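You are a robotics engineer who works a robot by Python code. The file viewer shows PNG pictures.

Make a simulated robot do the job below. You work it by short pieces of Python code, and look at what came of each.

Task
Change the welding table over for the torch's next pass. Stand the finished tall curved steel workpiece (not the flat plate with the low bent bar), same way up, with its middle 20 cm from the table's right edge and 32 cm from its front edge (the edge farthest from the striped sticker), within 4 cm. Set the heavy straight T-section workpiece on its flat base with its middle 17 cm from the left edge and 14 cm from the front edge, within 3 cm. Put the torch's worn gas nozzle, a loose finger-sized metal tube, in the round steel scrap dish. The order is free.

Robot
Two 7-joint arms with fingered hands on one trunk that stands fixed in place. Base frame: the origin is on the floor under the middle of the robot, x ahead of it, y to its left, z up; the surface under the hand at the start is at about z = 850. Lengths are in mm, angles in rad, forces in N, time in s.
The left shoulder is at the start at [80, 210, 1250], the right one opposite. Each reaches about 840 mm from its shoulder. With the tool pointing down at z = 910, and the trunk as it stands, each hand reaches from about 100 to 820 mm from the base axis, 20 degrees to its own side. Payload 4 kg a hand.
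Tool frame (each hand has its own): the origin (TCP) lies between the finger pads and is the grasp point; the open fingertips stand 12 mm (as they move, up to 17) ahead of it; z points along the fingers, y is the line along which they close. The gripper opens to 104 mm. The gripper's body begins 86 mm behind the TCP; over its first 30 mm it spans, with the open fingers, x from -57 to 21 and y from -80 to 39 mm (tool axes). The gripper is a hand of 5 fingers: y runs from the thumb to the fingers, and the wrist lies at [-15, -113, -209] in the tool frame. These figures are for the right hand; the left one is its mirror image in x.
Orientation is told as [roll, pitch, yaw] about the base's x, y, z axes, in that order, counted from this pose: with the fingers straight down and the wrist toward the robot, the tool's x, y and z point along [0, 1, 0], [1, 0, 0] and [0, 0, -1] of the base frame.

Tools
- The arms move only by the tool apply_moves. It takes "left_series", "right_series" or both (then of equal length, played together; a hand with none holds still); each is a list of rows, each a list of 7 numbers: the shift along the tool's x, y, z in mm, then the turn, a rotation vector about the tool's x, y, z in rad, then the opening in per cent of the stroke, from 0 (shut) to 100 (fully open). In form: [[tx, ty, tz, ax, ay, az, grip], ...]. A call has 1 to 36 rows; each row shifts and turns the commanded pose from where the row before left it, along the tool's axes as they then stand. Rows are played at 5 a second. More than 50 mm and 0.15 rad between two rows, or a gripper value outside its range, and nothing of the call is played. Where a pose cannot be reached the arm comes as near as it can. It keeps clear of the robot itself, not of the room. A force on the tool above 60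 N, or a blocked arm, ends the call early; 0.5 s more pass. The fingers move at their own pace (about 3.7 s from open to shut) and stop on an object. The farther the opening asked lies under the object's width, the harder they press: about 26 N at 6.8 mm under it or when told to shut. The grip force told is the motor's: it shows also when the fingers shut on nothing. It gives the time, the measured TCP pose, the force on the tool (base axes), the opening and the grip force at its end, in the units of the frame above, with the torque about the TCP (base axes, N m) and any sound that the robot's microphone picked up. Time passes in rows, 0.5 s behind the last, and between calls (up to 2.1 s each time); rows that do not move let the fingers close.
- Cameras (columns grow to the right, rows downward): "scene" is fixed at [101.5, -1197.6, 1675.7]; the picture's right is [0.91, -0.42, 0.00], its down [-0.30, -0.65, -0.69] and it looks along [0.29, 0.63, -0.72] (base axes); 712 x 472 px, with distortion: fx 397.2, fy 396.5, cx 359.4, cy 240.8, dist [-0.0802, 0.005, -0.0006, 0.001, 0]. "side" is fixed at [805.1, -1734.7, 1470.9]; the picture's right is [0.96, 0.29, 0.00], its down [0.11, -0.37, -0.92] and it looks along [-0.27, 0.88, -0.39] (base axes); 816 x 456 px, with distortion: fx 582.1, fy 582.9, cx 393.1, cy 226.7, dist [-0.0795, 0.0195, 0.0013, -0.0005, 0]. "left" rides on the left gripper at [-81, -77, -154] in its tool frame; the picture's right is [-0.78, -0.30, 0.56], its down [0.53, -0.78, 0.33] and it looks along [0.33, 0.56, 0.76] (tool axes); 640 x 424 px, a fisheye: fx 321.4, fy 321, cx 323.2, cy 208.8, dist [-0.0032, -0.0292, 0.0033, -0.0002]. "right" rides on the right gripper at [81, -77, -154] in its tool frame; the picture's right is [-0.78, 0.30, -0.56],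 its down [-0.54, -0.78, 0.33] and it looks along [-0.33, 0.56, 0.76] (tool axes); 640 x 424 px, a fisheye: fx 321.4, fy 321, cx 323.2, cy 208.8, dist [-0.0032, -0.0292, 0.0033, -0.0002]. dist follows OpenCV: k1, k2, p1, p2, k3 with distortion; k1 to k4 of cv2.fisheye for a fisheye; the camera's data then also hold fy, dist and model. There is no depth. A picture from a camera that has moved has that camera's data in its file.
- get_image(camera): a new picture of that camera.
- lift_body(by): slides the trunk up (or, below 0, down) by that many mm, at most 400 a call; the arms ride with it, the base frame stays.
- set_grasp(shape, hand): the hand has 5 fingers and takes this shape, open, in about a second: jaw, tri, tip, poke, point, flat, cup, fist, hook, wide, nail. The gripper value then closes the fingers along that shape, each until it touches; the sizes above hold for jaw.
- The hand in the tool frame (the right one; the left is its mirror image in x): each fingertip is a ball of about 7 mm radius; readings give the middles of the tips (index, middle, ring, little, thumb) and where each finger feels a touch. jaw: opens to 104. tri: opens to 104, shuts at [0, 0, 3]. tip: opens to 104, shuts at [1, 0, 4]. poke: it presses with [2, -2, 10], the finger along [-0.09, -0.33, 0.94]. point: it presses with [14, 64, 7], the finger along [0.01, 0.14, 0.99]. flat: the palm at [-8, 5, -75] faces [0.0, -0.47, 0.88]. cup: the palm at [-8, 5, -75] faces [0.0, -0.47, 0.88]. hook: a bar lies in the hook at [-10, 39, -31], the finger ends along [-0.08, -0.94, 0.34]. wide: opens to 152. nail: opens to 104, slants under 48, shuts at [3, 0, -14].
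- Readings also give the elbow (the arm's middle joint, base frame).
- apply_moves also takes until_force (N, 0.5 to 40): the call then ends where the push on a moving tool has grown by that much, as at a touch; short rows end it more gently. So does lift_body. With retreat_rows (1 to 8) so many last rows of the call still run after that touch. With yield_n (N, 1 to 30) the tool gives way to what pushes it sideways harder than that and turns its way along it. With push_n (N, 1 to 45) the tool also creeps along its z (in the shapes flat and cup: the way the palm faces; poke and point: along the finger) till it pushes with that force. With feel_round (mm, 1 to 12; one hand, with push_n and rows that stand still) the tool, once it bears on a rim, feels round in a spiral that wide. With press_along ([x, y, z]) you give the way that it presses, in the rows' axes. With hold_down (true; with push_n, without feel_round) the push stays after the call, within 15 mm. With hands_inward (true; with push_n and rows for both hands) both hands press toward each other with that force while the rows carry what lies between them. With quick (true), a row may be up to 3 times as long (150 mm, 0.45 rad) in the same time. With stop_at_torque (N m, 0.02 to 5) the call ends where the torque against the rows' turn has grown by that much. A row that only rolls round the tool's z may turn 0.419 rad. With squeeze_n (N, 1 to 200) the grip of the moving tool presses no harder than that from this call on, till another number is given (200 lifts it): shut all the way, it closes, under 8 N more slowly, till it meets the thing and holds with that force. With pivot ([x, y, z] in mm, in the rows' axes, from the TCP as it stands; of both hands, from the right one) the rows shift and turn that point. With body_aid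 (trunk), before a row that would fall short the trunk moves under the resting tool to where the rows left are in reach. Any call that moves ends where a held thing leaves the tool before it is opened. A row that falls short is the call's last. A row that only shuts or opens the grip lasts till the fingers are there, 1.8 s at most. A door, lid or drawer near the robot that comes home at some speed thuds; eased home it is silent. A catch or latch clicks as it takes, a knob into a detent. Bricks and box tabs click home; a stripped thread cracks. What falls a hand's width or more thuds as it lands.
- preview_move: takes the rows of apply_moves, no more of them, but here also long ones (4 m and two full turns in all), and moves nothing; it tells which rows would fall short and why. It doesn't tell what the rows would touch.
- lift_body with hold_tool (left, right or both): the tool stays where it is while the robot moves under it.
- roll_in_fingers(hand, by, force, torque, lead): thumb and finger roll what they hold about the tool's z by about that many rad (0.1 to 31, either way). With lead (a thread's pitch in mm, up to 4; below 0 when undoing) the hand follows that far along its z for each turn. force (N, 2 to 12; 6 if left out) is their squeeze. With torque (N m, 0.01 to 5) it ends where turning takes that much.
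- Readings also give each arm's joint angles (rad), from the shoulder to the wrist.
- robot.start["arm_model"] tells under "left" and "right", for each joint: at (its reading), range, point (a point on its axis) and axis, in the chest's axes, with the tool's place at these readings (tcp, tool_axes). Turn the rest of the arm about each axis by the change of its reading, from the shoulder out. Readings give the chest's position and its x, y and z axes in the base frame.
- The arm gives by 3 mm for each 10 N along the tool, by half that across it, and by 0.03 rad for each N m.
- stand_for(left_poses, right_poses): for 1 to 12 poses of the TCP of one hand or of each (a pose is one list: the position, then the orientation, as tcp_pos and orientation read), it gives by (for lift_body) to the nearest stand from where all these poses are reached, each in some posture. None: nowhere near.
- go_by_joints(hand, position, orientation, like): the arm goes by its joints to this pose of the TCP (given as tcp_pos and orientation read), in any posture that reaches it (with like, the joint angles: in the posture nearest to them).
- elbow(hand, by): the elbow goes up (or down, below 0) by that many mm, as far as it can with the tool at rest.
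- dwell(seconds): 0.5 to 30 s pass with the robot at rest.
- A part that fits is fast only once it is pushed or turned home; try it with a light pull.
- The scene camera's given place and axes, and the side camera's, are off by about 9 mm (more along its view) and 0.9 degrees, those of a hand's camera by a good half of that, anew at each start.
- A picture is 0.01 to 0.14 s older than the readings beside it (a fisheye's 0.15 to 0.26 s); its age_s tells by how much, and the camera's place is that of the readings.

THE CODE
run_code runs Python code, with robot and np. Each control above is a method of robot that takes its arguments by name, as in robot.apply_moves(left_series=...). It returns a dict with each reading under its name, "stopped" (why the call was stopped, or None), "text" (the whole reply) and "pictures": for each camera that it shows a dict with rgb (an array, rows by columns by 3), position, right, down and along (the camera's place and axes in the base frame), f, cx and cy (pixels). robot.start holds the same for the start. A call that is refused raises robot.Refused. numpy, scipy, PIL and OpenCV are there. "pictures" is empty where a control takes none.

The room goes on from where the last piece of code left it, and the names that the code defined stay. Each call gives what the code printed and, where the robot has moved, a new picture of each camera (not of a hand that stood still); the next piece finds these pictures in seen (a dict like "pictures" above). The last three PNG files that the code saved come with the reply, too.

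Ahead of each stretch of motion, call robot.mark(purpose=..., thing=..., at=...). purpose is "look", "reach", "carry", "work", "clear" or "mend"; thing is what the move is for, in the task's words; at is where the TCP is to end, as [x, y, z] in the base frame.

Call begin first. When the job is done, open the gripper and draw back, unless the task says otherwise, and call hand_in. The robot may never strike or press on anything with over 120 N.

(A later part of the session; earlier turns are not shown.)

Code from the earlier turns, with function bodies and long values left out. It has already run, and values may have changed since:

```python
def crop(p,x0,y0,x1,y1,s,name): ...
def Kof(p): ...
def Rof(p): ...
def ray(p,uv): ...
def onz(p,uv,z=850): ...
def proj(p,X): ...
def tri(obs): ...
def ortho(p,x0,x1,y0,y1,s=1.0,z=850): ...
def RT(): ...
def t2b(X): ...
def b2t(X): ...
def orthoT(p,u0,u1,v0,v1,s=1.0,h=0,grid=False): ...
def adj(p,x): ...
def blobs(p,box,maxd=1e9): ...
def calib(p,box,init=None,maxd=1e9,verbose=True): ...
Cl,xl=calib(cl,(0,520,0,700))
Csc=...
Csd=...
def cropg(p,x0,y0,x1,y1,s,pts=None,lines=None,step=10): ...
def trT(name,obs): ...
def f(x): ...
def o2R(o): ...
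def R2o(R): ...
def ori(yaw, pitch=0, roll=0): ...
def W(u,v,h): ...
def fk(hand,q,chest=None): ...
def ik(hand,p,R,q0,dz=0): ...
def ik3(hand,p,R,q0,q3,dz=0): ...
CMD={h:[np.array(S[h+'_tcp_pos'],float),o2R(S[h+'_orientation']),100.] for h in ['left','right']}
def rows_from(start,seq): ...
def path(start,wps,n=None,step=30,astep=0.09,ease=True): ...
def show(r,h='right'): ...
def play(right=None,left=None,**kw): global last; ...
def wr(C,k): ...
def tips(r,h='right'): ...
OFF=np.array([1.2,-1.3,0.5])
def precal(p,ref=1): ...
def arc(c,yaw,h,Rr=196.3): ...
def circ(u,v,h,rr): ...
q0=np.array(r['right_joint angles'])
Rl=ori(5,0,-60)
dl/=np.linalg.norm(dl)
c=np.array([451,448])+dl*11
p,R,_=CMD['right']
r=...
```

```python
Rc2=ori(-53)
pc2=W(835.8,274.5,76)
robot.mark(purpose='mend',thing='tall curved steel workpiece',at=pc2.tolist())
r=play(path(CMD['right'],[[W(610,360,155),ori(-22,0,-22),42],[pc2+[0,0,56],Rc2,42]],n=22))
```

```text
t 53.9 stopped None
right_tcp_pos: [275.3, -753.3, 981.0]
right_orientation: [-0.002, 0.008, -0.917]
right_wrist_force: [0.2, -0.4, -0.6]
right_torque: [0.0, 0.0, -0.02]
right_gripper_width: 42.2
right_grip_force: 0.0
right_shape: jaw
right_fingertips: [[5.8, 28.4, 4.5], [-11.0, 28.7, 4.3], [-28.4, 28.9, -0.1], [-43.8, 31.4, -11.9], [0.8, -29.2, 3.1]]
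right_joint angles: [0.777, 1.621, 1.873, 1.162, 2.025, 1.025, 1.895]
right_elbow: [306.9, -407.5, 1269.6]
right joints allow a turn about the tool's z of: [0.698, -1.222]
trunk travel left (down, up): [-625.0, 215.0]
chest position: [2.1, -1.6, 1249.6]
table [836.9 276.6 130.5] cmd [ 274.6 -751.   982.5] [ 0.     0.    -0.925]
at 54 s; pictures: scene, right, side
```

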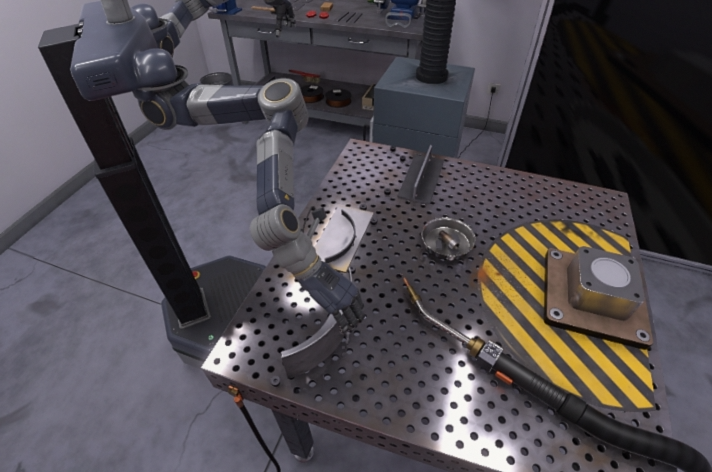

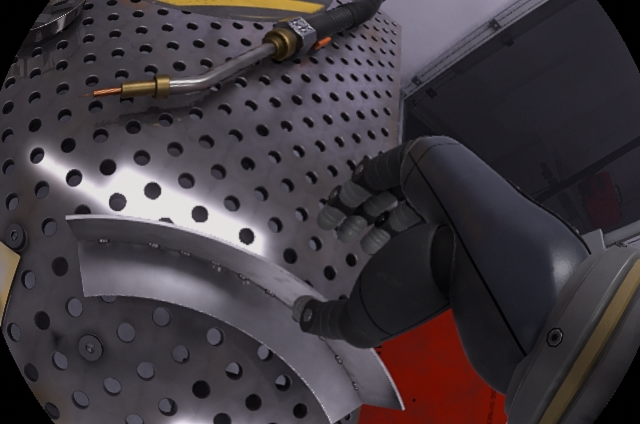

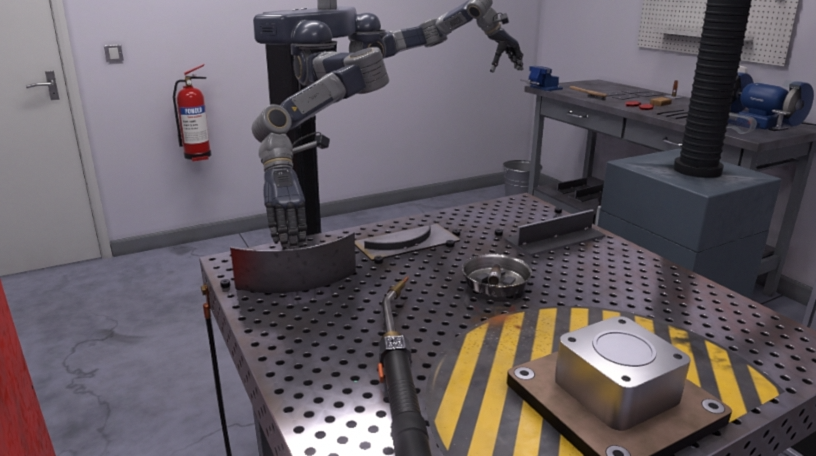

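```python
pc2=W(835.3,273,77)
robot.mark(purpose='mend',thing='tall curved steel workpiece',at=pc2.tolist())
r=play(path(CMD['right'],[[pc2,Rc2,24]],n=8),until_force=8)
if not r['stopped']:
    r=play([[pc2,Rc2,0]]*3,squeeze_n=7.9)
```

```text
t 57.3 stopped None
right_tcp_pos: [273.7, -751.6, 926.8]
right_orientation: [-0.004, 0.008, -0.917]
right_wrist_force: [-0.9, 0.3, -0.1]
right_torque: [-0.01, 0.02, 0.0]
right_gripper_width: 26.6
right_grip_force: 0.1
right_shape: jaw
right_fingertips: [[6.2, 18.4, 3.5], [-10.6, 20.1, 3.7], [-28.3, 20.0, 0.1], [-43.5, 22.0, -11.8], [-0.2, -20.4, 3.1]]
right_joint angles: [0.796, 1.524, 1.936, 1.124, 2.114, 0.946, 1.831]
right_elbow: [303.0, -413.3, 1242.2]
right joints allow a turn about the tool's z of: [0.698, -1.047]
trunk travel left (down, up): [-625.0, 215.0]
chest position: [2.2, -1.5, 1249.6]
table [836.8 274.3  76.3] cmd [ 273.9 -749.6  927.5] [ 0.     0.    -0.925]
t 59.3 stopped None
right_tcp_pos: [273.5, -751.3, 926.7]
right_orientation: [-0.004, 0.008, -0.917]
right_wrist_force: [-1.3, 0.8, 0.5]
right_mean force: [-0.18, 0.52, 0.01]
right_torque: [-0.02, 0.0, 0.02]
right_gripper_width: 0.1
right_grip_force: 8.2
right_shape: jaw
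right_fingertips: [[5.9, 4.4, 3.4], [-11.7, 2.6, 2.6], [-26.8, 0.1, 0.9], [-41.8, 1.9, -11.8], [0.1, -10.4, 2.8]]
right_touch: [[6.1, -1.0, 4.4], [-10.2, -3.0, 3.7], [-25.6, -4.9, 1.2], -, [0.4, -4.6, 3.5]]
right_joint angles: [0.796, 1.524, 1.937, 1.124, 2.114, 0.946, 1.829]
right_elbow: [303.0, -413.3, 1242.2]
right joints allow a turn about the tool's z of: [0.698, -1.047]
trunk travel left (down, up): [-625.0, 215.0]
chest position: [2.0, -1.3, 1249.6]
table [836.8 274.   76.2] cmd [ 273.9 -749.6  927.5] [ 0.     0.    -0.925]
at 59 s; pictures: scene, right, side
```

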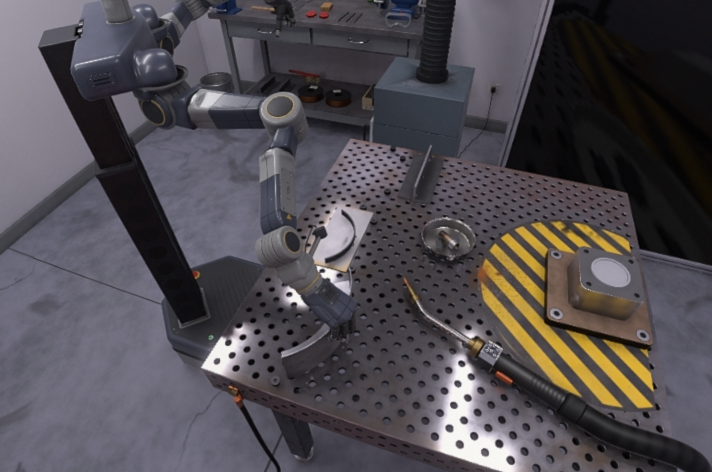

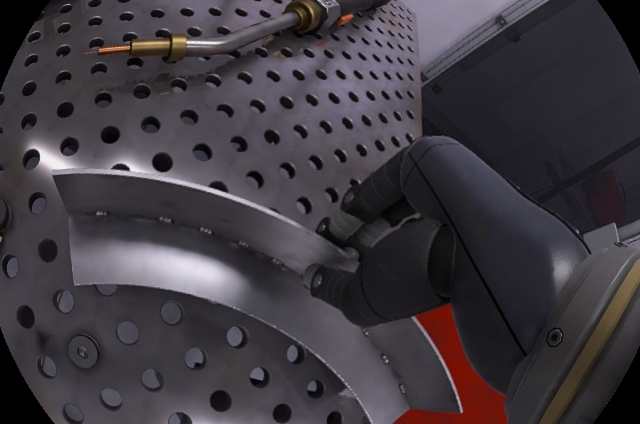

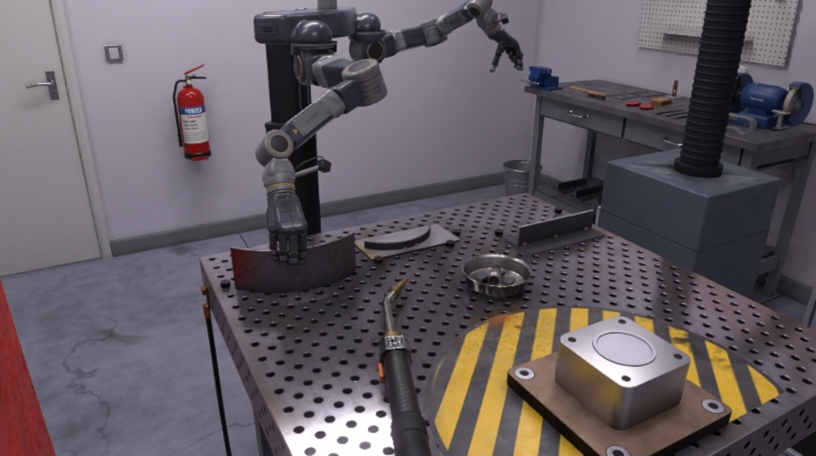

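```python
Rc3=ori(-43)
pc3=W(799,353,76.5)
robot.mark(purpose='mend',thing='tall curved steel workpiece',at=pc3.tolist())
seq=path(CMD['right'],[[W(834.5,275,81.5),Rc2,0],[W(800,349,81.5),Rc3,0]],n=16)
seq+=path(seq[-1],[[pc3,Rc3,0]],n=3,ease=False)
r=play(seq)
```

```text
t 63.6 stopped None
right_tcp_pos: [356.1, -780.5, 930.8]
right_orientation: [0.004, 0.004, -0.75]
right_wrist_force: [-2.4, 0.2, 5.2]
right_torque: [0.05, 0.03, 0.02]
right_gripper_width: 0.1
right_grip_force: 8.2
right_shape: jaw
right_fingertips: [[6.4, 3.2, 3.8], [-11.7, 2.6, 2.6], [-26.6, 0.0, -0.5], [-41.8, 1.9, -11.8], [0.1, -10.4, 2.8]]
right_touch: [[6.2, -1.9, 3.6], [-10.1, -3.2, 3.2], [-25.9, -6.4, -0.5], -, [-0.9, -5.0, 3.2]]
right_joint angles: [0.881, 1.475, 1.89, 0.714, 1.986, 0.92, 2.026]
right_elbow: [284.8, -428.1, 1228.3]
right joints allow a turn about the tool's z of: [0.524, -0.524]
trunk travel left (down, up): [-625.0, 215.0]
chest position: [2.7, 1.0, 1249.2]
table [798.7 352.9  80.3] cmd [ 356.  -780.8  927. ] [ 0.    0.   -0.75]
at 64 s; pictures: scene, right, side
```

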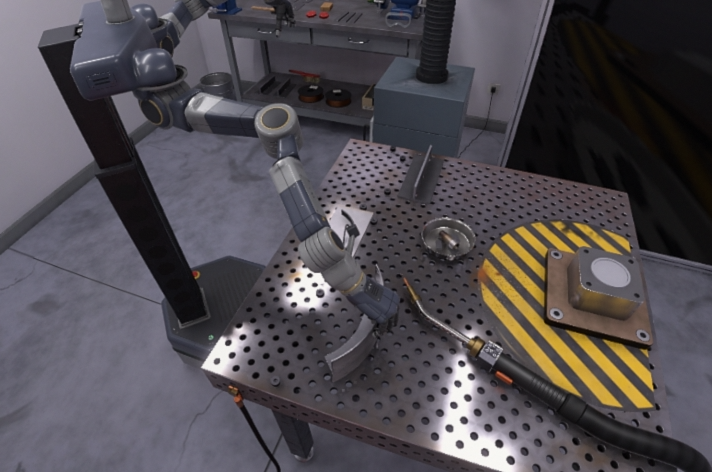

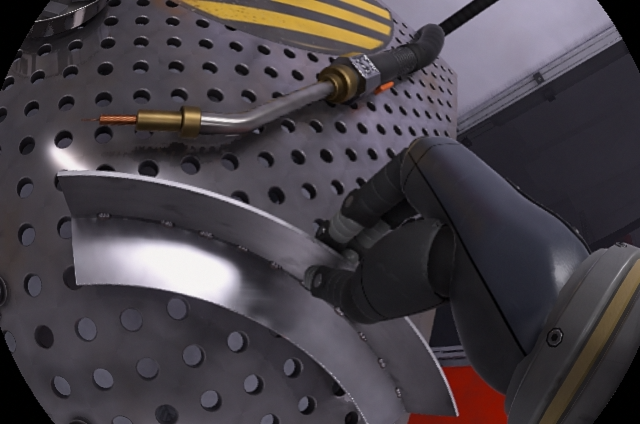

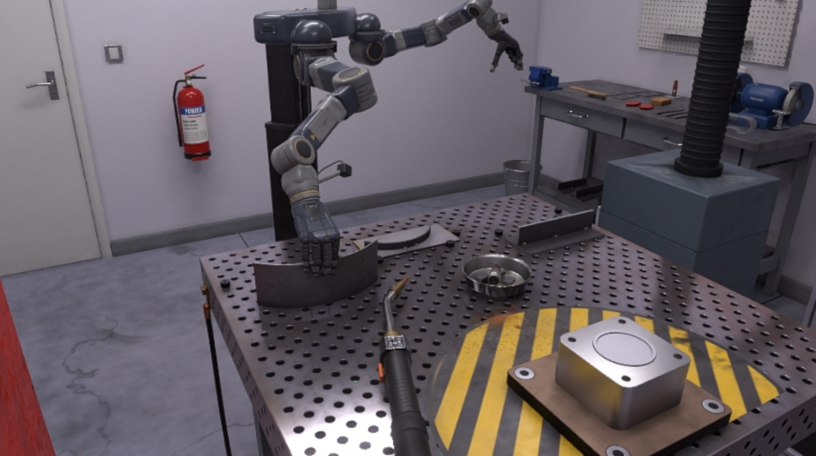

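```python
robot.mark(purpose='clear',thing='tall curved steel workpiece',at=(pc3+[0,0,70]).tolist())
p=pc3+[-0.3,0,2]
r=play([[p,Rc3,g_] for g_ in (0,4,8,13,19,25,31,36)])
print(r['text'][-300:])
```

```text
t 67.4 stopped None
right_tcp_pos: [356.0, -781.6, 927.0]
right_orientation: [0.003, 0.007, -0.751]
right_wrist_force: [-0.5, -0.1, 0.3]
right_mean force: [-0.07, -0.06, 0.04]
right_torque: [0.01, -0.01, 0.01]
right_gripper_width: 34.6
right_grip_force: 0.1
right_shape: jaw
right_fingertips: [[5.7, 26.7, 3.4], [-10.8, 26.2, 4.0], [-28.4, 25.5, 0.0], [-41.8, 28.2, -11.7], [0.1, -26.2, 2.6]]
right_joint angles: [0.883, 1.471, 1.892, 0.714, 1.988, 0.918, 2.026]
right_elbow: [283.6, -429.1, 1223.1]
right joints allow a turn about the tool's z of: [0.524, -0.524]
trunk travel left (down, up): [-625.0, 215.0]
chest position: [4.5, 0.8, 1250.2]
table [799.6 353.6  76.5] cmd [ 355.7 -780.8  929. ] [ 0.    0.   -0.75]
471, 1.892, 0.714, 1.988, 0.918, 2.026]
right_elbow: [283.6, -429.1, 1223.1]
right joints allow a turn about the tool's z of: [0.524, -0.524]
trunk travel left (down, up): [-625.0, 215.0]
chest position: [4.5, 0.8, 1250.2]
chest axes: [[1.0, 0.0, -0.0025], [0.0, 1.0, 0.0008], [0.0025, -0.0008, 1.0]]
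at 67 s; pictures: scene, right, side
```

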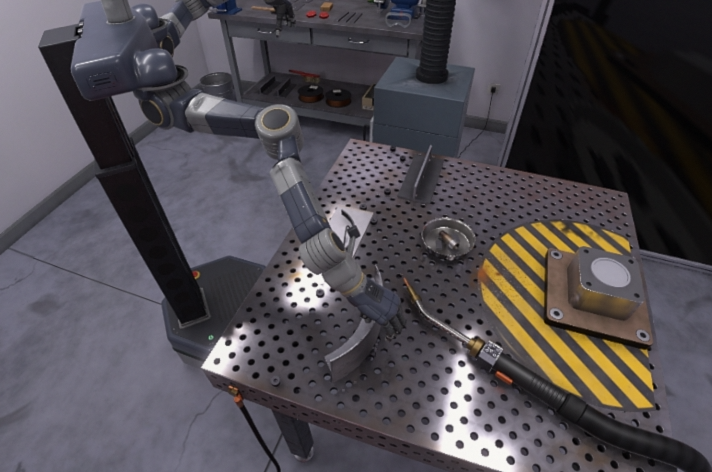

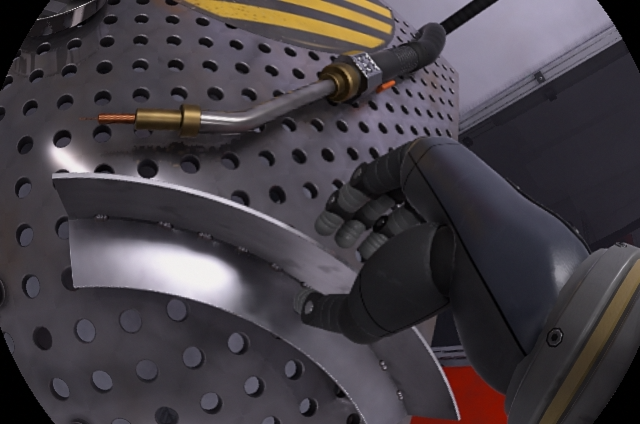

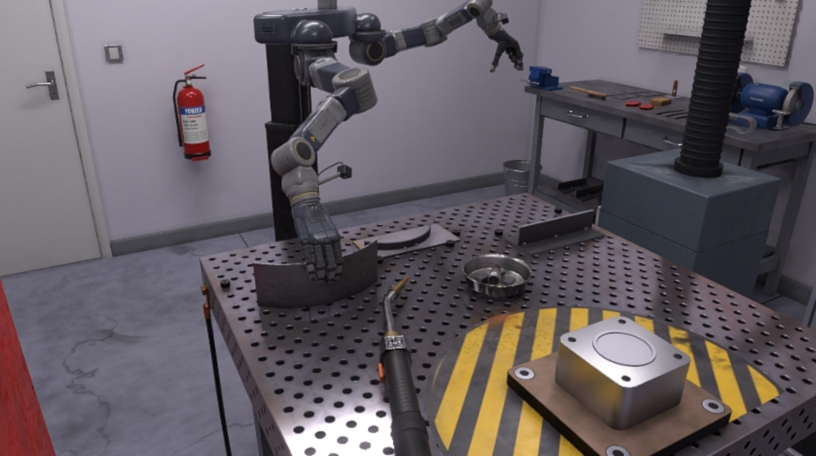

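```python
Rt=ori(-45,0,17)
pup=W(760,345,215)
q1,e,_=ik('right',pup,Rc3,np.array(r['right_joint angles']));print(q1,e)
pt=W(160,314.3,33)
ptu=pt+[0,0,175]
for name,g0 in [('flip',[-.05,1.45,1.6,.45,-1.65,-.75,.6]),('flip2',[-.05,1.45,1.2,.45,-1.25,-.75,.6]),('spin',[-.05,1.45,1.6,.45,1.5,.75,-2.5])]:
    q2,e,_=ik3('right',ptu,Rt,np.array(g0),g0[2]);print(name,q2,e)
    for s in np.linspace(0,1,9):
        p,R,pts=fk('right',q1+(q2-q1)*s)
        print('  ',b2t(p).round(),b2t(p+R@[81,-77,-154]).round(),b2t(pts[3]).round())
    if name=='flip': qflip=q2
q=qflip
for p in [pt,pt+[0,0,35],W(173,140,68),W(173,140,33)]:
    q,e,pts=ik('right',p,Rt,q,-125);print(q.round(2),round(e,1),pts[3].round())
```

```text
[0.693 1.731 1.776 0.956 1.861 1.111 2.121] 0.00253420664844991
flip [-0.128  1.586  1.6    0.488 -1.651 -0.871  0.543] 4.826909812272156e-13
   [760. 347. 215.] [682. 267. 370.] [545.  48. 451.]
   [805. 350. 221.] [669. 261. 320.] [515.  42. 446.]
   [816. 391. 290.] [679. 262. 314.] [486.  33. 440.]
   [751. 459. 382.] [677. 286. 355.] [457.  22. 434.]
   [602. 515. 447.] [624. 328. 422.] [431.   7. 428.]
   [414. 523. 449.] [509. 361. 478.] [405. -11. 422.]
   [250. 473. 385.] [357. 357. 490.] [382. -31. 417.]
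   [163. 392. 288.] [217. 311. 451.] [361. -53. 411.]
   [160. 316. 209.] [128. 239. 379.] [343. -78. 405.]
flip2 [-0.111  1.489  1.2    0.488 -1.26  -0.969  0.557] 3.9665695728435094e-13
   [760. 347. 215.] [682. 267. 370.] [545.  48. 451.]
   [813. 355. 232.] [674. 265. 324.] [515.  43. 441.]
   [826. 399. 313.] [687. 269. 323.] [486.  35. 431.]
   [755. 463. 416.] [684. 293. 369.] [458.  24. 420.]
   [601. 514. 486.] [629. 331. 440.] [432.   9. 410.]
   [407. 518. 484.] [511. 359. 497.] [407.  -8. 399.]
   [242. 469. 409.] [357. 353. 506.] [385. -28. 389.]
   [157. 390. 299.] [216. 307. 460.] [365. -50. 378.]
   [160. 316. 208.] [128. 239. 379.] [347. -74. 368.]
spin [-0.129  1.586  1.6    0.489  1.491  0.87  -2.599] 4.611532109892994e-13
   [760. 347. 215.] [682. 267. 370.] [545.  48. 451.]
   [723. 372. 213.] [651. 242. 333.] [515.  42. 446.]
   [674. 406. 222.] [650. 242. 316.] [486.  33. 440.]
   [602. 440. 236.] [646. 278. 327.] [457.  22. 434.]
   [508. 459. 248.] [602. 336. 359.] [430.   7. 428.]
   [403. 453. 251.] [504. 383. 396.] [405. -11. 422.]
   [302. 420. 243.] [368. 386. 418.] [382. -31. 416.]
   [220. 370. 226.] [229. 333. 413.] [361. -54. 411.]
   [160. 316. 209.] [128. 239. 379.] [342. -78. 405.]
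[-0.12  1.5   1.61  0.47 -1.64 -0.79  0.56] 0.0 [ 375. -155. 1104.]
[-0.13  1.56  1.61  0.49 -1.65 -0.85  0.54] 0.0 [ 375. -152. 1122.]
[-0.79  1.63  1.68  1.37 -1.5  -0.79  0.25] 0.0 [ 276.   17. 1143.]
[-0.78  1.56  1.73  1.36 -1.44 -0.73  0.23] 0.0 [ 278.   16. 1125.]
at 67 s; pictures: none, as the robot has not moved
```

```python
robot.mark(purpose='clear',thing='tall curved steel workpiece',at=pup.tolist())
p=CMD['right'][0]
r=play(path(CMD['right'],[[p+[0,0,50],Rc3,42],[pup,Rc3,46]],n=10))
robot.mark(purpose='reach',thing='T-section workpiece',at=pt.tolist())
try:
    r=robot.go_by_joints(hand='right',position=ptu.tolist(),orientation=R2o(Rt).tolist(),like=qflip.tolist())
    CMD['right']=[ptu.copy(),Rt,46]; show(r)
except robot.Refused as ex: print('refused',ex)
```

```text
t 69.9 stopped None
right_tcp_pos: [379.7, -747.3, 1064.9]
right_orientation: [0.002, 0.007, -0.749]
right_wrist_force: [-1.0, 0.7, 0.4]
right_torque: [0.02, -0.02, 0.02]
right_gripper_width: 45.5
right_grip_force: 0.0
right_shape: jaw
right_fingertips: [[6.1, 31.6, 4.1], [-12.0, 31.9, 3.4], [-28.1, 32.0, 0.3], [-42.1, 33.0, -11.9], [0.0, -30.9, 3.7]]
right_joint angles: [0.696, 1.738, 1.784, 0.96, 1.852, 1.115, 2.117]
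right_elbow: [318.3, -383.3, 1303.7]
right joints allow a turn about the tool's z of: [0.524, -0.873]
trunk travel left (down, up): [-625.0, 215.0]
chest position: [4.7, 1.2, 1250.2]
table [758.6 346.  214.4] cmd [ 378.  -747.6 1065.5] [ 0.    0.   -0.75]
t 75.4 stopped None
right_tcp_pos: [782.0, -302.5, 1058.8]
right_orientation: [0.299, 0.0, -0.783]
right_wrist_force: [-0.3, -0.2, -0.3]
right_torque: [-0.03, 0.02, 0.0]
right_gripper_width: 45.6
right_grip_force: 0.0
right_shape: jaw
right_fingertips: [[6.1, 31.6, 4.1], [-12.0, 31.9, 3.4], [-28.1, 32.0, 0.3], [-42.1, 33.0, -11.9], [0.0, -30.9, 3.7]]
right_joint angles: [-0.15, 1.562, 1.496, 0.538, -1.524, -0.897, 0.508]
right_elbow: [372.7, -145.1, 1245.2]
trunk travel left (down, up): [-625.0, 215.0]
chest position: [3.7, 1.0, 1249.6]
table [159.7 313.8 208.3] cmd [ 782.1 -303.1 1058.5] [ 0.297  0.    -0.785]
at 75 s; pictures: scene, right, side
```

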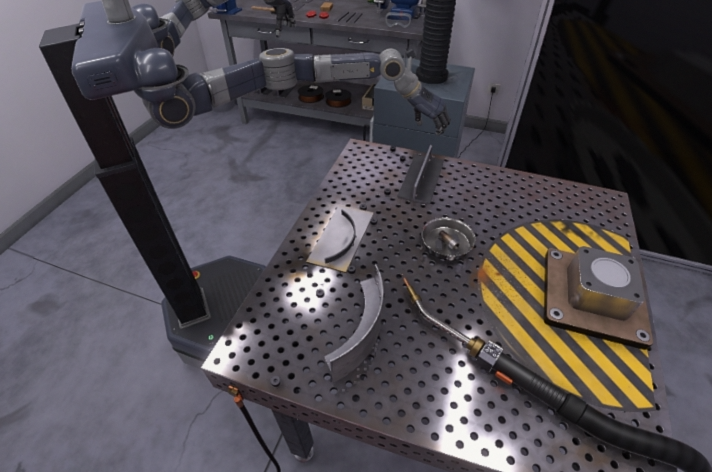

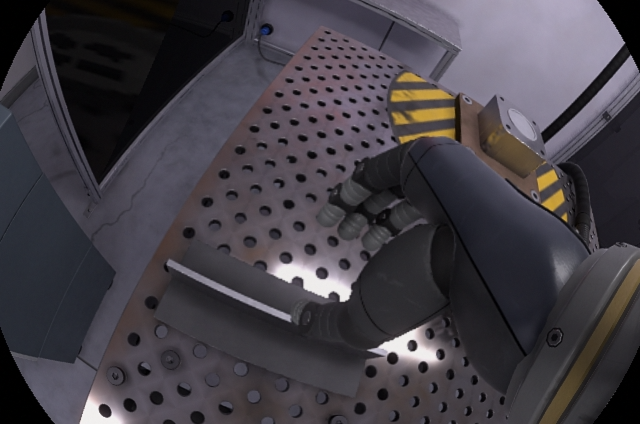

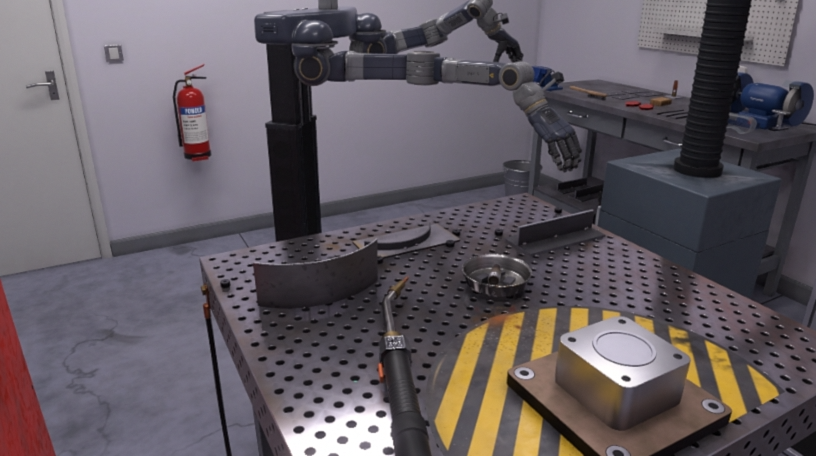

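```python
robot.mark(purpose='reach',thing='T-section workpiece',at=pt.tolist())
r=robot.lift_body(by=-122); CMD['right'][0]=CMD['right'][0]+[0,0,-122]; CMD['left'][0]=CMD['left'][0]+[0,0,-122]; show(r)
g=robot.get_image(camera='right')['pictures']['right']
C7,x7=calib(precal(g),(10,400,100,650),maxd=600)
def tbox(u,v,h=0):
    return [t2b([[u-125,v-53,h+8],[u+125,v-53,h+8],[u+125,v+53,h+8],[u-125,v+53,h+8],[u-125,v-53,h+8]]),t2b([[u-125,v-4,h+58.5],[u+125,v-4,h+58.5],[u+125,v+4,h+58.5],[u-125,v+4,h+58.5],[u-125,v-4,h+58.5]])]
def dens(L): return [np.vstack([np.linspace(a,b,15) for a,b in zip(l,l[1:])]) for l in L]
cropg(C7,40,80,540,424,3,pts=tips(r)-OFF,lines=dens(tbox(160,314.3)),step=20).save('a.png')
```

```text
t 77.6 stopped None
right_tcp_pos: [781.5, -303.1, 936.7]
right_orientation: [0.299, 0.0, -0.783]
right_wrist_force: [-0.3, -0.8, -0.2]
right_torque: [-0.03, -0.03, -0.03]
right_gripper_width: 45.6
right_grip_force: 0.0
right_shape: jaw
right_fingertips: [[6.1, 31.6, 4.1], [-12.0, 31.9, 3.4], [-28.1, 32.0, 0.3], [-42.1, 33.0, -11.9], [0.0, -30.9, 3.7]]
right_joint angles: [-0.15, 1.567, 1.513, 0.538, -1.539, -0.892, 0.508]
right_elbow: [375.8, -145.2, 1123.6]
trunk travel left (down, up): [-503.0, 337.0]
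chest position: [5.0, 0.9, 1128.5]
table [160.5 313.9  86.2] cmd [ 782.1 -303.1  936.5] [ 0.297  0.    -0.785]
60 73 rms 0.8301666189920551 [ 3.376 -0.845 -1.03 ] [-0.213  0.057  0.087]
at 78 s; pictures: scene, right, left, side, a.png
```

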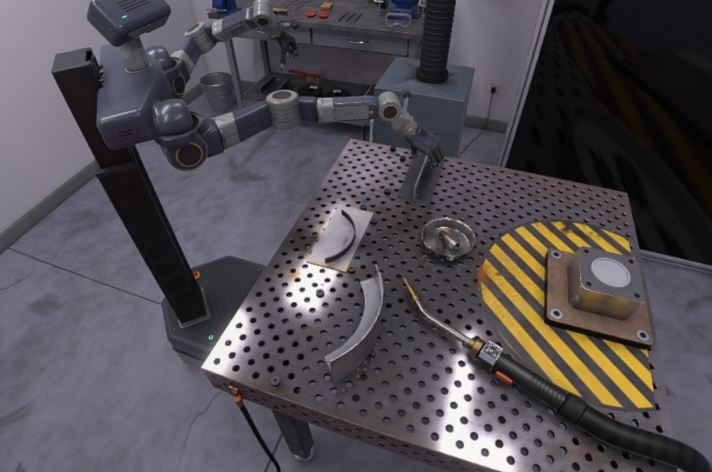

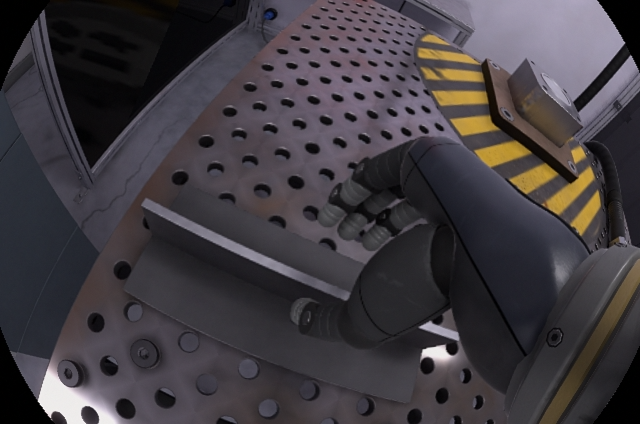

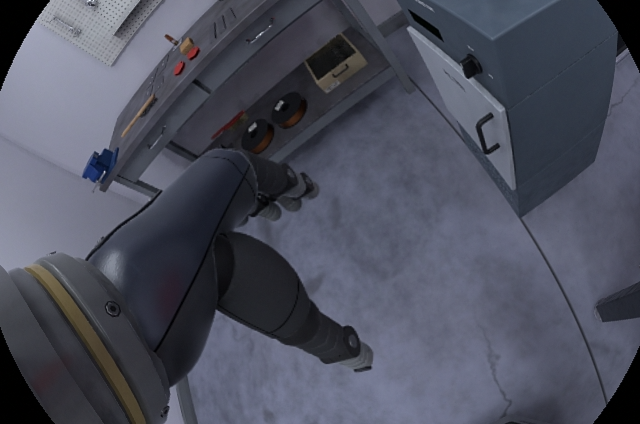

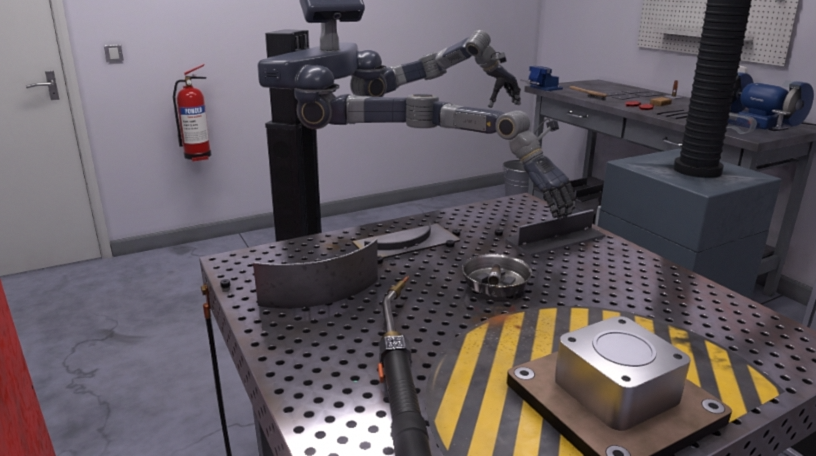

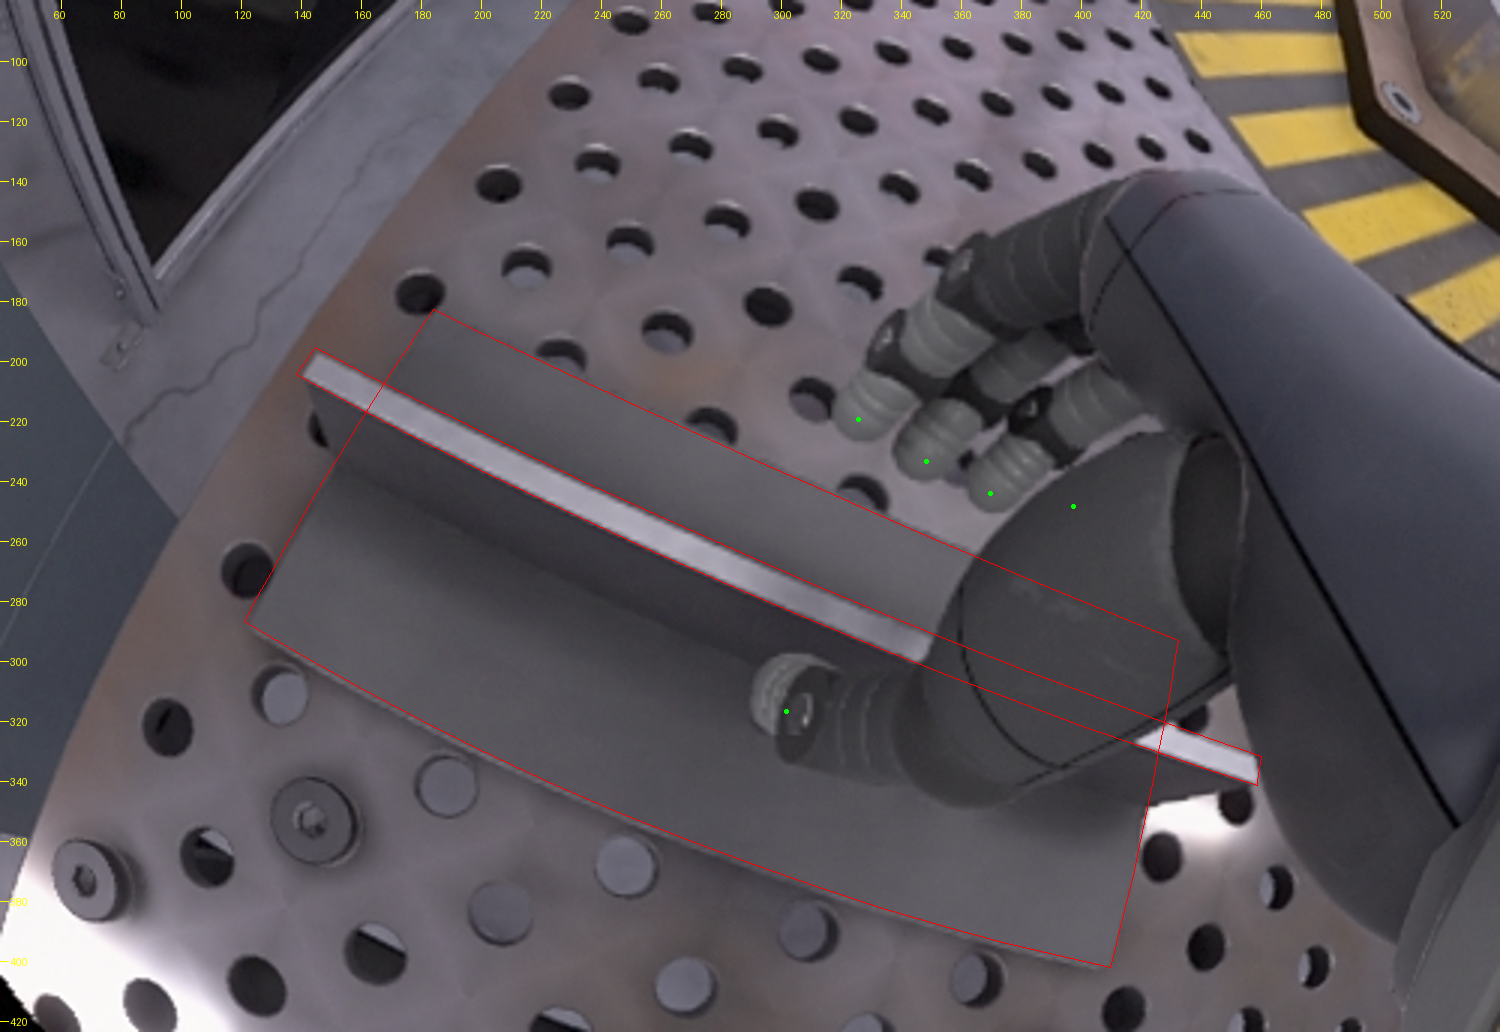

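```python
pt=W(160.5,314.5,37)
robot.mark(purpose='reach',thing='T-section workpiece',at=pt.tolist())
r=play(path(CMD['right'],[[pt,Rt,26]],n=8),until_force=8,squeeze_n=200)
if not r['stopped']:
    r=play([[pt,Rt,0]]*3,squeeze_n=200)
```

```text
t 80.0 stopped None
right_tcp_pos: [782.2, -303.5, 886.5]
right_orientation: [0.299, 0.0, -0.783]
right_wrist_force: [-0.3, -0.5, 0.2]
right_torque: [-0.03, 0.0, 0.01]
right_gripper_width: 26.6
right_grip_force: 0.0
right_shape: jaw
right_fingertips: [[5.2, 19.4, 4.1], [-10.4, 21.2, 3.6], [-28.1, 20.8, -0.3], [-43.3, 23.9, -11.8], [-0.2, -18.5, 3.4]]
right_joint angles: [-0.138, 1.475, 1.508, 0.515, -1.499, -0.813, 0.524]
right_elbow: [371.3, -150.3, 1099.9]
right joints allow a turn about the tool's z of: [0.349, -1.047]
trunk travel left (down, up): [-503.0, 337.0]
chest position: [5.4, 0.9, 1128.4]
table [160.3 314.7  36. ] cmd [ 781.9 -303.6  887.5] [ 0.297  0.    -0.785]
t 82.0 stopped None
right_tcp_pos: [781.7, -303.9, 886.2]
right_orientation: [0.299, -0.001, -0.777]
right_wrist_force: [-1.8, -0.2, -0.3]
right_mean force: [-0.31, 0.07, 0.15]
right_torque: [-0.04, -0.04, 0.25]
right_gripper_width: 0.7
right_grip_force: 25.8
right_shape: jaw
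right_fingertips: [[6.0, 5.0, 3.8], [-11.1, 6.2, 3.8], [-28.1, 4.5, 0.8], [-43.5, 5.0, -11.5], [1.0, -11.2, 2.2]]
right_touch: [[6.4, 0.8, 3.6], [-11.8, 1.2, 3.4], [-28.4, 1.2, 0.9], [-42.4, -0.5, -12.5], [0.8, -6.3, 4.2]]
right_joint angles: [-0.138, 1.475, 1.511, 0.517, -1.496, -0.812, 0.51]
right_elbow: [371.3, -150.3, 1099.9]
right joints allow a turn about the tool's z of: [0.349, -1.047]
trunk travel left (down, up): [-503.0, 337.0]
chest position: [5.1, 0.8, 1128.4]
table [160.9 314.6  35.7] cmd [ 781.9 -303.6  887.5] [ 0.297  0.    -0.785]
at 82 s; pictures: scene, right, side
```

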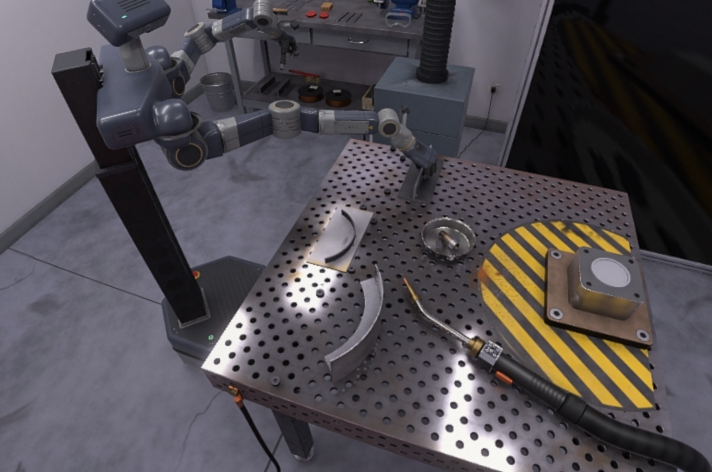

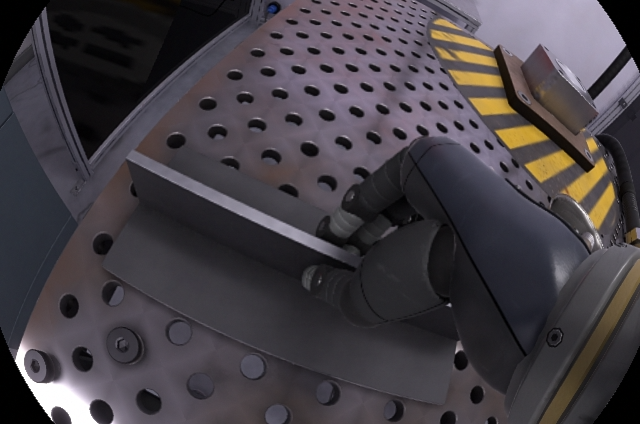

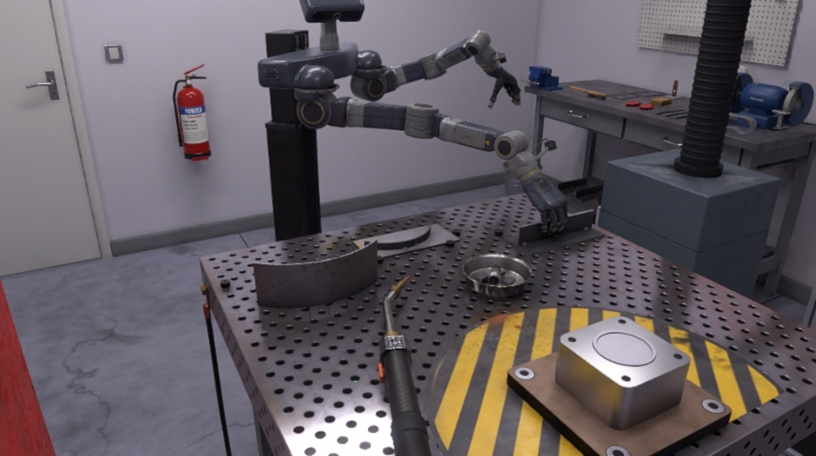

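```python
G0=seen['right']
robot.mark(purpose='carry',thing='T-section workpiece',at=W(174,140,37).tolist())
r=play([[pt+[0,0,z],Rt,0] for z in (2,5,8,12,17,22,27,32,36,38)])
```

```text
t 84.1 stopped stopped in row 10 (right hand): the held thing left the tool; the commanded pose is now the measured one
right_tcp_pos: [783.0, -304.4, 922.6]
right_orientation: [0.299, -0.002, -0.785]
right_wrist_force: [0.6, -0.5, 0.4]
right_torque: [0.01, -0.01, 0.0]
right_gripper_width: 0.0
right_grip_force: 25.8
right_shape: jaw
right_fingertips: [[4.0, 3.6, 3.9], [-10.5, 2.5, 3.0], [-26.9, 0.0, -2.4], [-41.8, 4.1, -13.0], [-1.8, -0.8, -0.1]]
right_joint angles: [-0.145, 1.545, 1.518, 0.531, -1.536, -0.867, 0.511]
right_elbow: [374.3, -149.9, 1121.3]
right joints allow a turn about the tool's z of: [0.349, -1.222]
trunk travel left (down, up): [-503.0, 337.0]
chest position: [5.3, -0.4, 1128.3]
stopped in row 10 (right hand): the held thing left the tool; the commanded pose is now the measured one
table [160.3 315.9  72.1] cmd [ 783.  -304.4  922.6] [ 0.299 -0.002 -0.785]
at 84 s; pictures: scene, right, side
```

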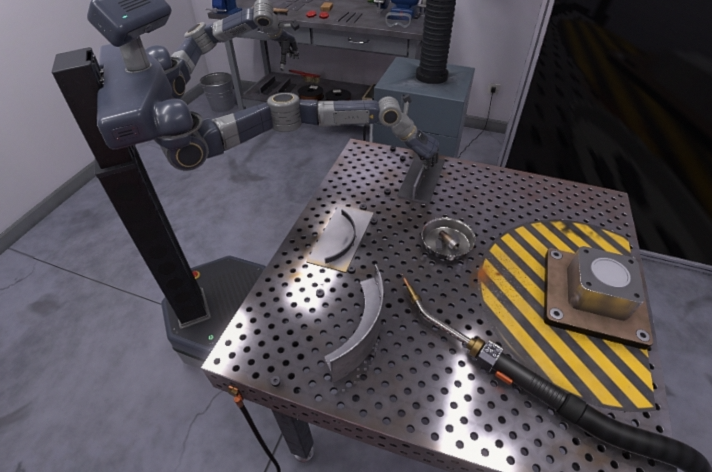

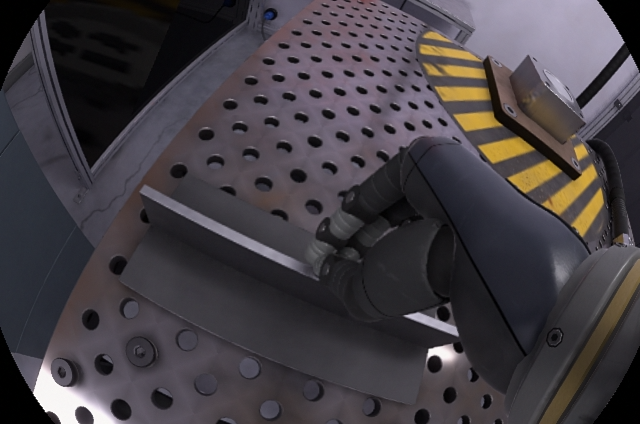

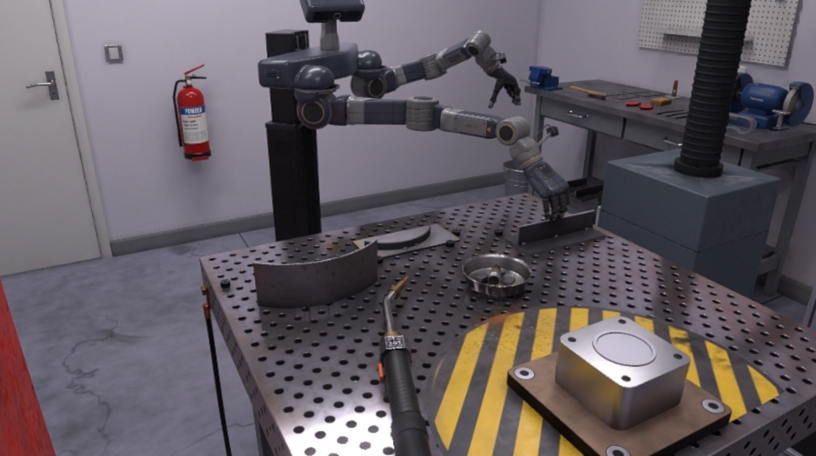

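```python
C8,x8=calib(precal(seen['right']),(10,400,100,650),maxd=600)
print('base FL,FR',b2t(onz(C8,[(120,279),(416,404)],858)),'web L',b2t(onz(C8,(141,188),908.5)))
trT('pinA',[(C7,(143,352.5)),(Cl,(429.5,161)),(Csd,(557.5,208.5)),(Csc,(402,156.7))])
trT('pinB',[(Cl,(537.3,177)),(Csd,(498.3,230)),(Csc,(387,190))])
print(b2t(onz(C7,[(129.5,351),(158,355),(143,338.5),(145,368)],862)))
cropg(C8,40,80,540,424,3,lines=dens(tbox(160,314.3)),step=20).save('a.png')
PINS=np.array([[75,225],[275,225],[25,175],[375,175],[425,225.]])
def clear(tail,th,tilt):
    # tail: end on the table, th: heading tail->head (deg). per pin: side gap, height of base over pin top
    a=np.array([np.cos(np.radians(th)),np.sin(np.radians(th))]);n=np.array([-a[1],a[0]]);out=[]
    for P in PINS[:4]:
        s=(P-tail)@a;l=(P-tail)@n
        gap=np.hypot(max(-s,s-250,0),max(abs(l)-53,0))-12
        out.append('%4.0f'%gap if gap>6 else 'over%+3.0f'%((s-12)*np.tan(np.radians(tilt))-12))
    return out
def trailer(t0,th0,th1,dist,a,b,n):
    t=np.linspace(0,1,401);th=th0+(th1-th0)*t**a;w=(1-t)**b;w=w/w.sum()*dist
    T=t0+np.cumsum(w[:,None]*np.c_[np.cos(np.radians(th)),np.sin(np.radians(th))],0)
    return T,th
T1,th1=trailer(np.array([35,314.3]),0,-51,78,1.2,2.2,0)
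for i in range(0,401,40):
    a=np.radians(th1[i]);print(T1[i].round(),round(th1[i]),(T1[i]+217*np.array([np.cos(a),np.sin(a)])).round(),clear(T1[i],th1[i],7.5))
```

```text
58 72 rms 0.6953122075329279 [ 0.897 -0.895  4.911] [-0.096 -0.095 -0.048]
base FL,FR [[ 35.758 265.149   8.   ]
 [285.01  259.713   8.   ]] web L [ 35.22 317.65  58.5 ]
pinA [ 78.9 224.   26.8] [ 774.9 -180.5  876.8] [array([0.1, 3.1]), array([-0.5, -2.4]), array([-1.8,  3.7]), array([ 0.1, -2.6])]
pinB [274.7 224.6  12. ] [ 636.4 -318.9  862. ] [array([ 0. , -0.1]), array([-0. ,  0.2]), array([-0.1, -0.2])]
[[ 64.725 220.785  12.   ]
 [ 85.307 229.119  12.   ]
 [ 70.186 234.667  12.   ]
 [ 80.329 215.274  12.   ]]
[ 36. 314.] 0 [253. 314.] ['  24', '  24', '  75', ' 112']
[ 58. 314.] -3 [274. 302.] ['  23', '  11', '  79', '  89']
[ 75. 312.] -7 [290. 284.] ['  21', 'over+14', '  83', '  67']
[ 88. 310.] -12 [300. 265.] ['  21', 'over+13', '  86', '  50']
[ 97. 308.] -17 [305. 244.] ['  21', 'over+12', '  88', '  42']
[104. 305.] -22 [305. 223.] ['  20', 'over+11', '  88', '  38']
[108. 304.] -28 [300. 203.] ['  20', 'over+11', '  88', '  35']
[110. 302.] -33 [291. 183.] ['  19', 'over+10', '  88', '  30']
[111. 302.] -39 [279. 165.] ['  17', 'over+10', '  87', '  26']
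[111. 301.] -45 [265. 148.] ['  14', 'over +9', '  85', '  39']
[111. 301.] -51 [248. 133.] ['  11', '  14', '  81', '  62']
at 84 s; pictures: a.png
```

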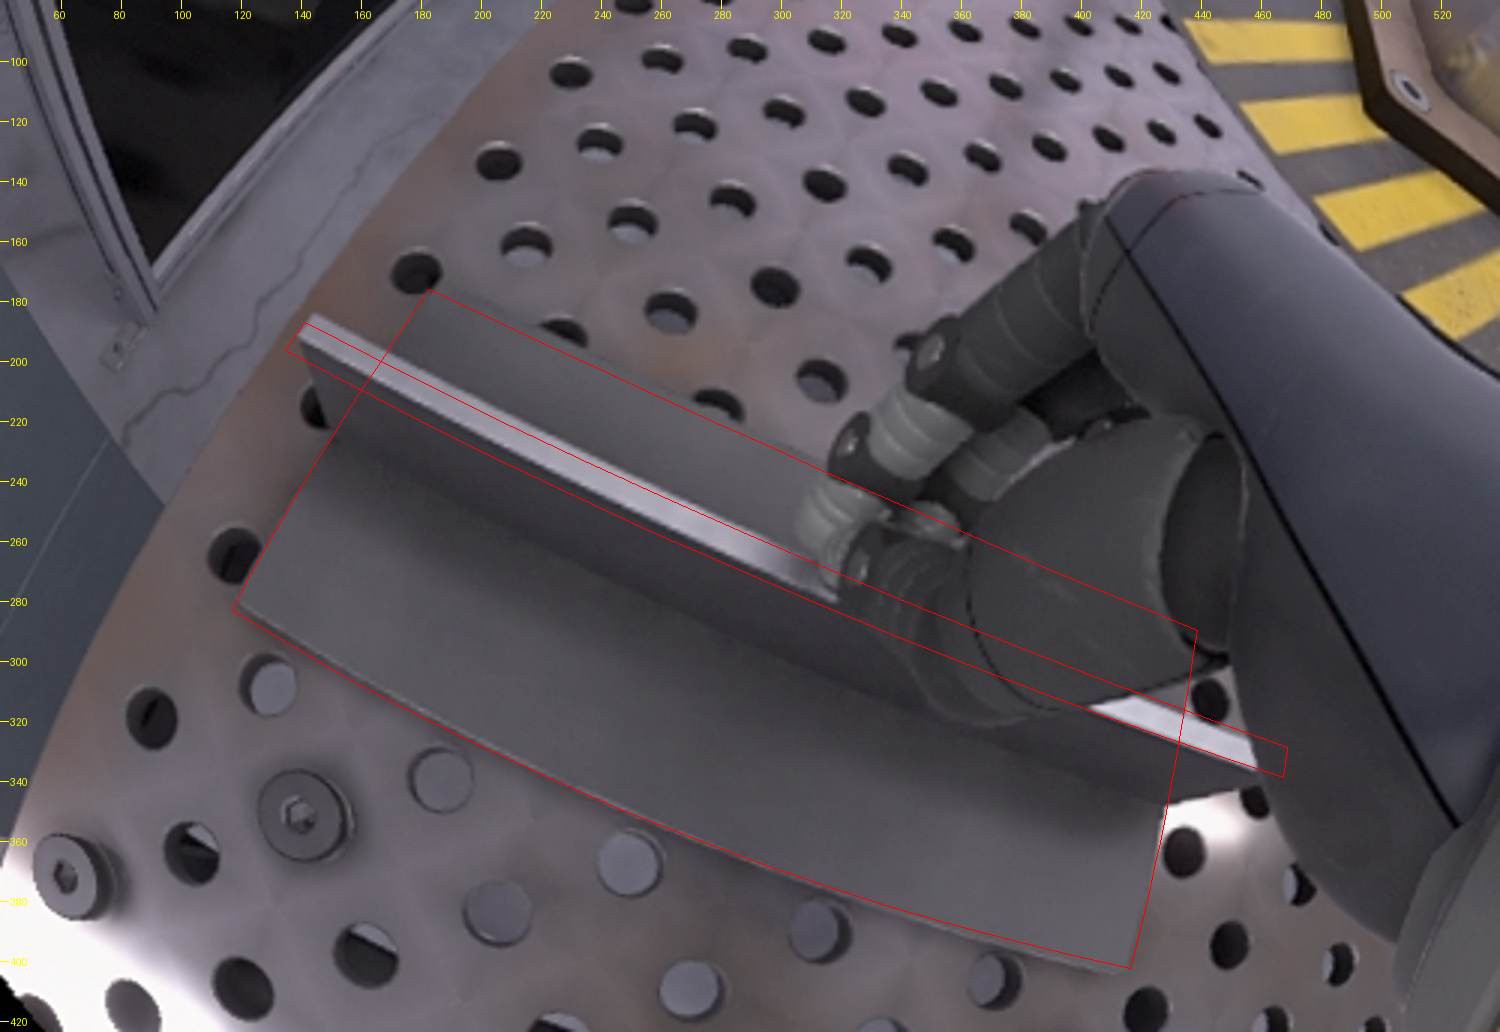

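```python
Rt1=ori(-45.5,0,15)
pg=W(253,314.5,34)
robot.mark(purpose='mend',thing='T-section workpiece',at=pg.tolist())
r=play(path([CMD['right'][0],CMD['right'][1],12],[[W(190,315.5,86),Rt,30],[pg+[0,0,44],Rt1,34]],n=9))
if not r['stopped'] and r['right_gripper_width']>28:
    r=play(path(CMD['right'],[[pg,Rt1,26]],n=7),until_force=8)
    if not r['stopped']:
        r=play([[pg,Rt1,0]]*3)
```

```text
t 87.1 stopped None
right_tcp_pos: [715.7, -367.6, 930.9]
right_orientation: [0.264, 0.004, -0.797]
right_wrist_force: [-0.6, -0.1, 0.4]
right_torque: [0.01, 0.01, 0.01]
right_gripper_width: 31.9
right_grip_force: 0.1
right_shape: jaw
right_fingertips: [[5.6, 23.9, 3.6], [-11.2, 24.7, 4.2], [-26.6, 25.8, -0.3], [-41.9, 26.8, -12.5], [-0.1, -25.1, 2.3]]
right_joint angles: [-0.218, 1.595, 1.607, 0.923, -1.414, -0.892, 0.108]
right_elbow: [368.2, -128.3, 1135.7]
right joints allow a turn about the tool's z of: [0.873, -1.571]
trunk travel left (down, up): [-503.0, 337.0]
chest position: [3.6, -0.3, 1126.2]
table [252.6 313.3  80.4] cmd [ 716.3 -368.7  928.5] [ 0.262 -0.    -0.794]
t 89.4 stopped None
right_tcp_pos: [716.4, -366.4, 886.2]
right_orientation: [0.264, 0.004, -0.797]
right_wrist_force: [-0.4, -0.4, -0.1]
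right_torque: [0.02, 0.03, 0.0]
right_gripper_width: 25.6
right_grip_force: 0.0
right_shape: jaw
right_fingertips: [[5.9, 20.2, 4.2], [-10.6, 20.9, 3.9], [-27.4, 20.8, 0.5], [-42.1, 24.1, -12.1], [0.2, -22.4, 2.1]]
right_joint angles: [-0.211, 1.511, 1.628, 0.911, -1.351, -0.826, 0.094]
right_elbow: [368.3, -130.8, 1111.4]
right joints allow a turn about the tool's z of: [0.873, -1.396]
trunk travel left (down, up): [-503.0, 337.0]
chest position: [3.7, -0.3, 1126.2]
table [251.3 312.9  35.7] cmd [ 716.3 -368.7  884.5] [ 0.262  0.    -0.794]
t 91.3 stopped None
right_tcp_pos: [716.5, -366.4, 886.2]
right_orientation: [0.262, 0.001, -0.79]
right_wrist_force: [-0.9, -0.2, -0.3]
right_mean force: [0.1, -0.03, 0.24]
right_torque: [-0.06, -0.04, 0.12]
right_gripper_width: 0.0
right_grip_force: 25.9
right_shape: jaw
right_fingertips: [[6.2, 4.8, 5.0], [-10.7, 6.4, 3.8], [-27.8, 5.7, 1.5], [-41.4, 2.2, -11.9], [-0.1, -9.2, 2.9]]
right_touch: [[5.3, 1.2, 5.1], [-11.4, 0.7, 2.7], [-26.7, -0.1, 0.9], -, [-0.1, -6.0, 2.6]]
right_joint angles: [-0.211, 1.511, 1.63, 0.913, -1.347, -0.824, 0.086]
right_elbow: [368.5, -126.3, 1109.8]
right joints allow a turn about the tool's z of: [0.873, -1.396]
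trunk travel left (down, up): [-503.0, 337.0]
chest position: [3.6, -0.3, 1126.2]
table [251.2 313.   35.7] cmd [ 716.3 -368.7  884.5] [ 0.262  0.    -0.794]
at 91 s; pictures: scene, right, side
```

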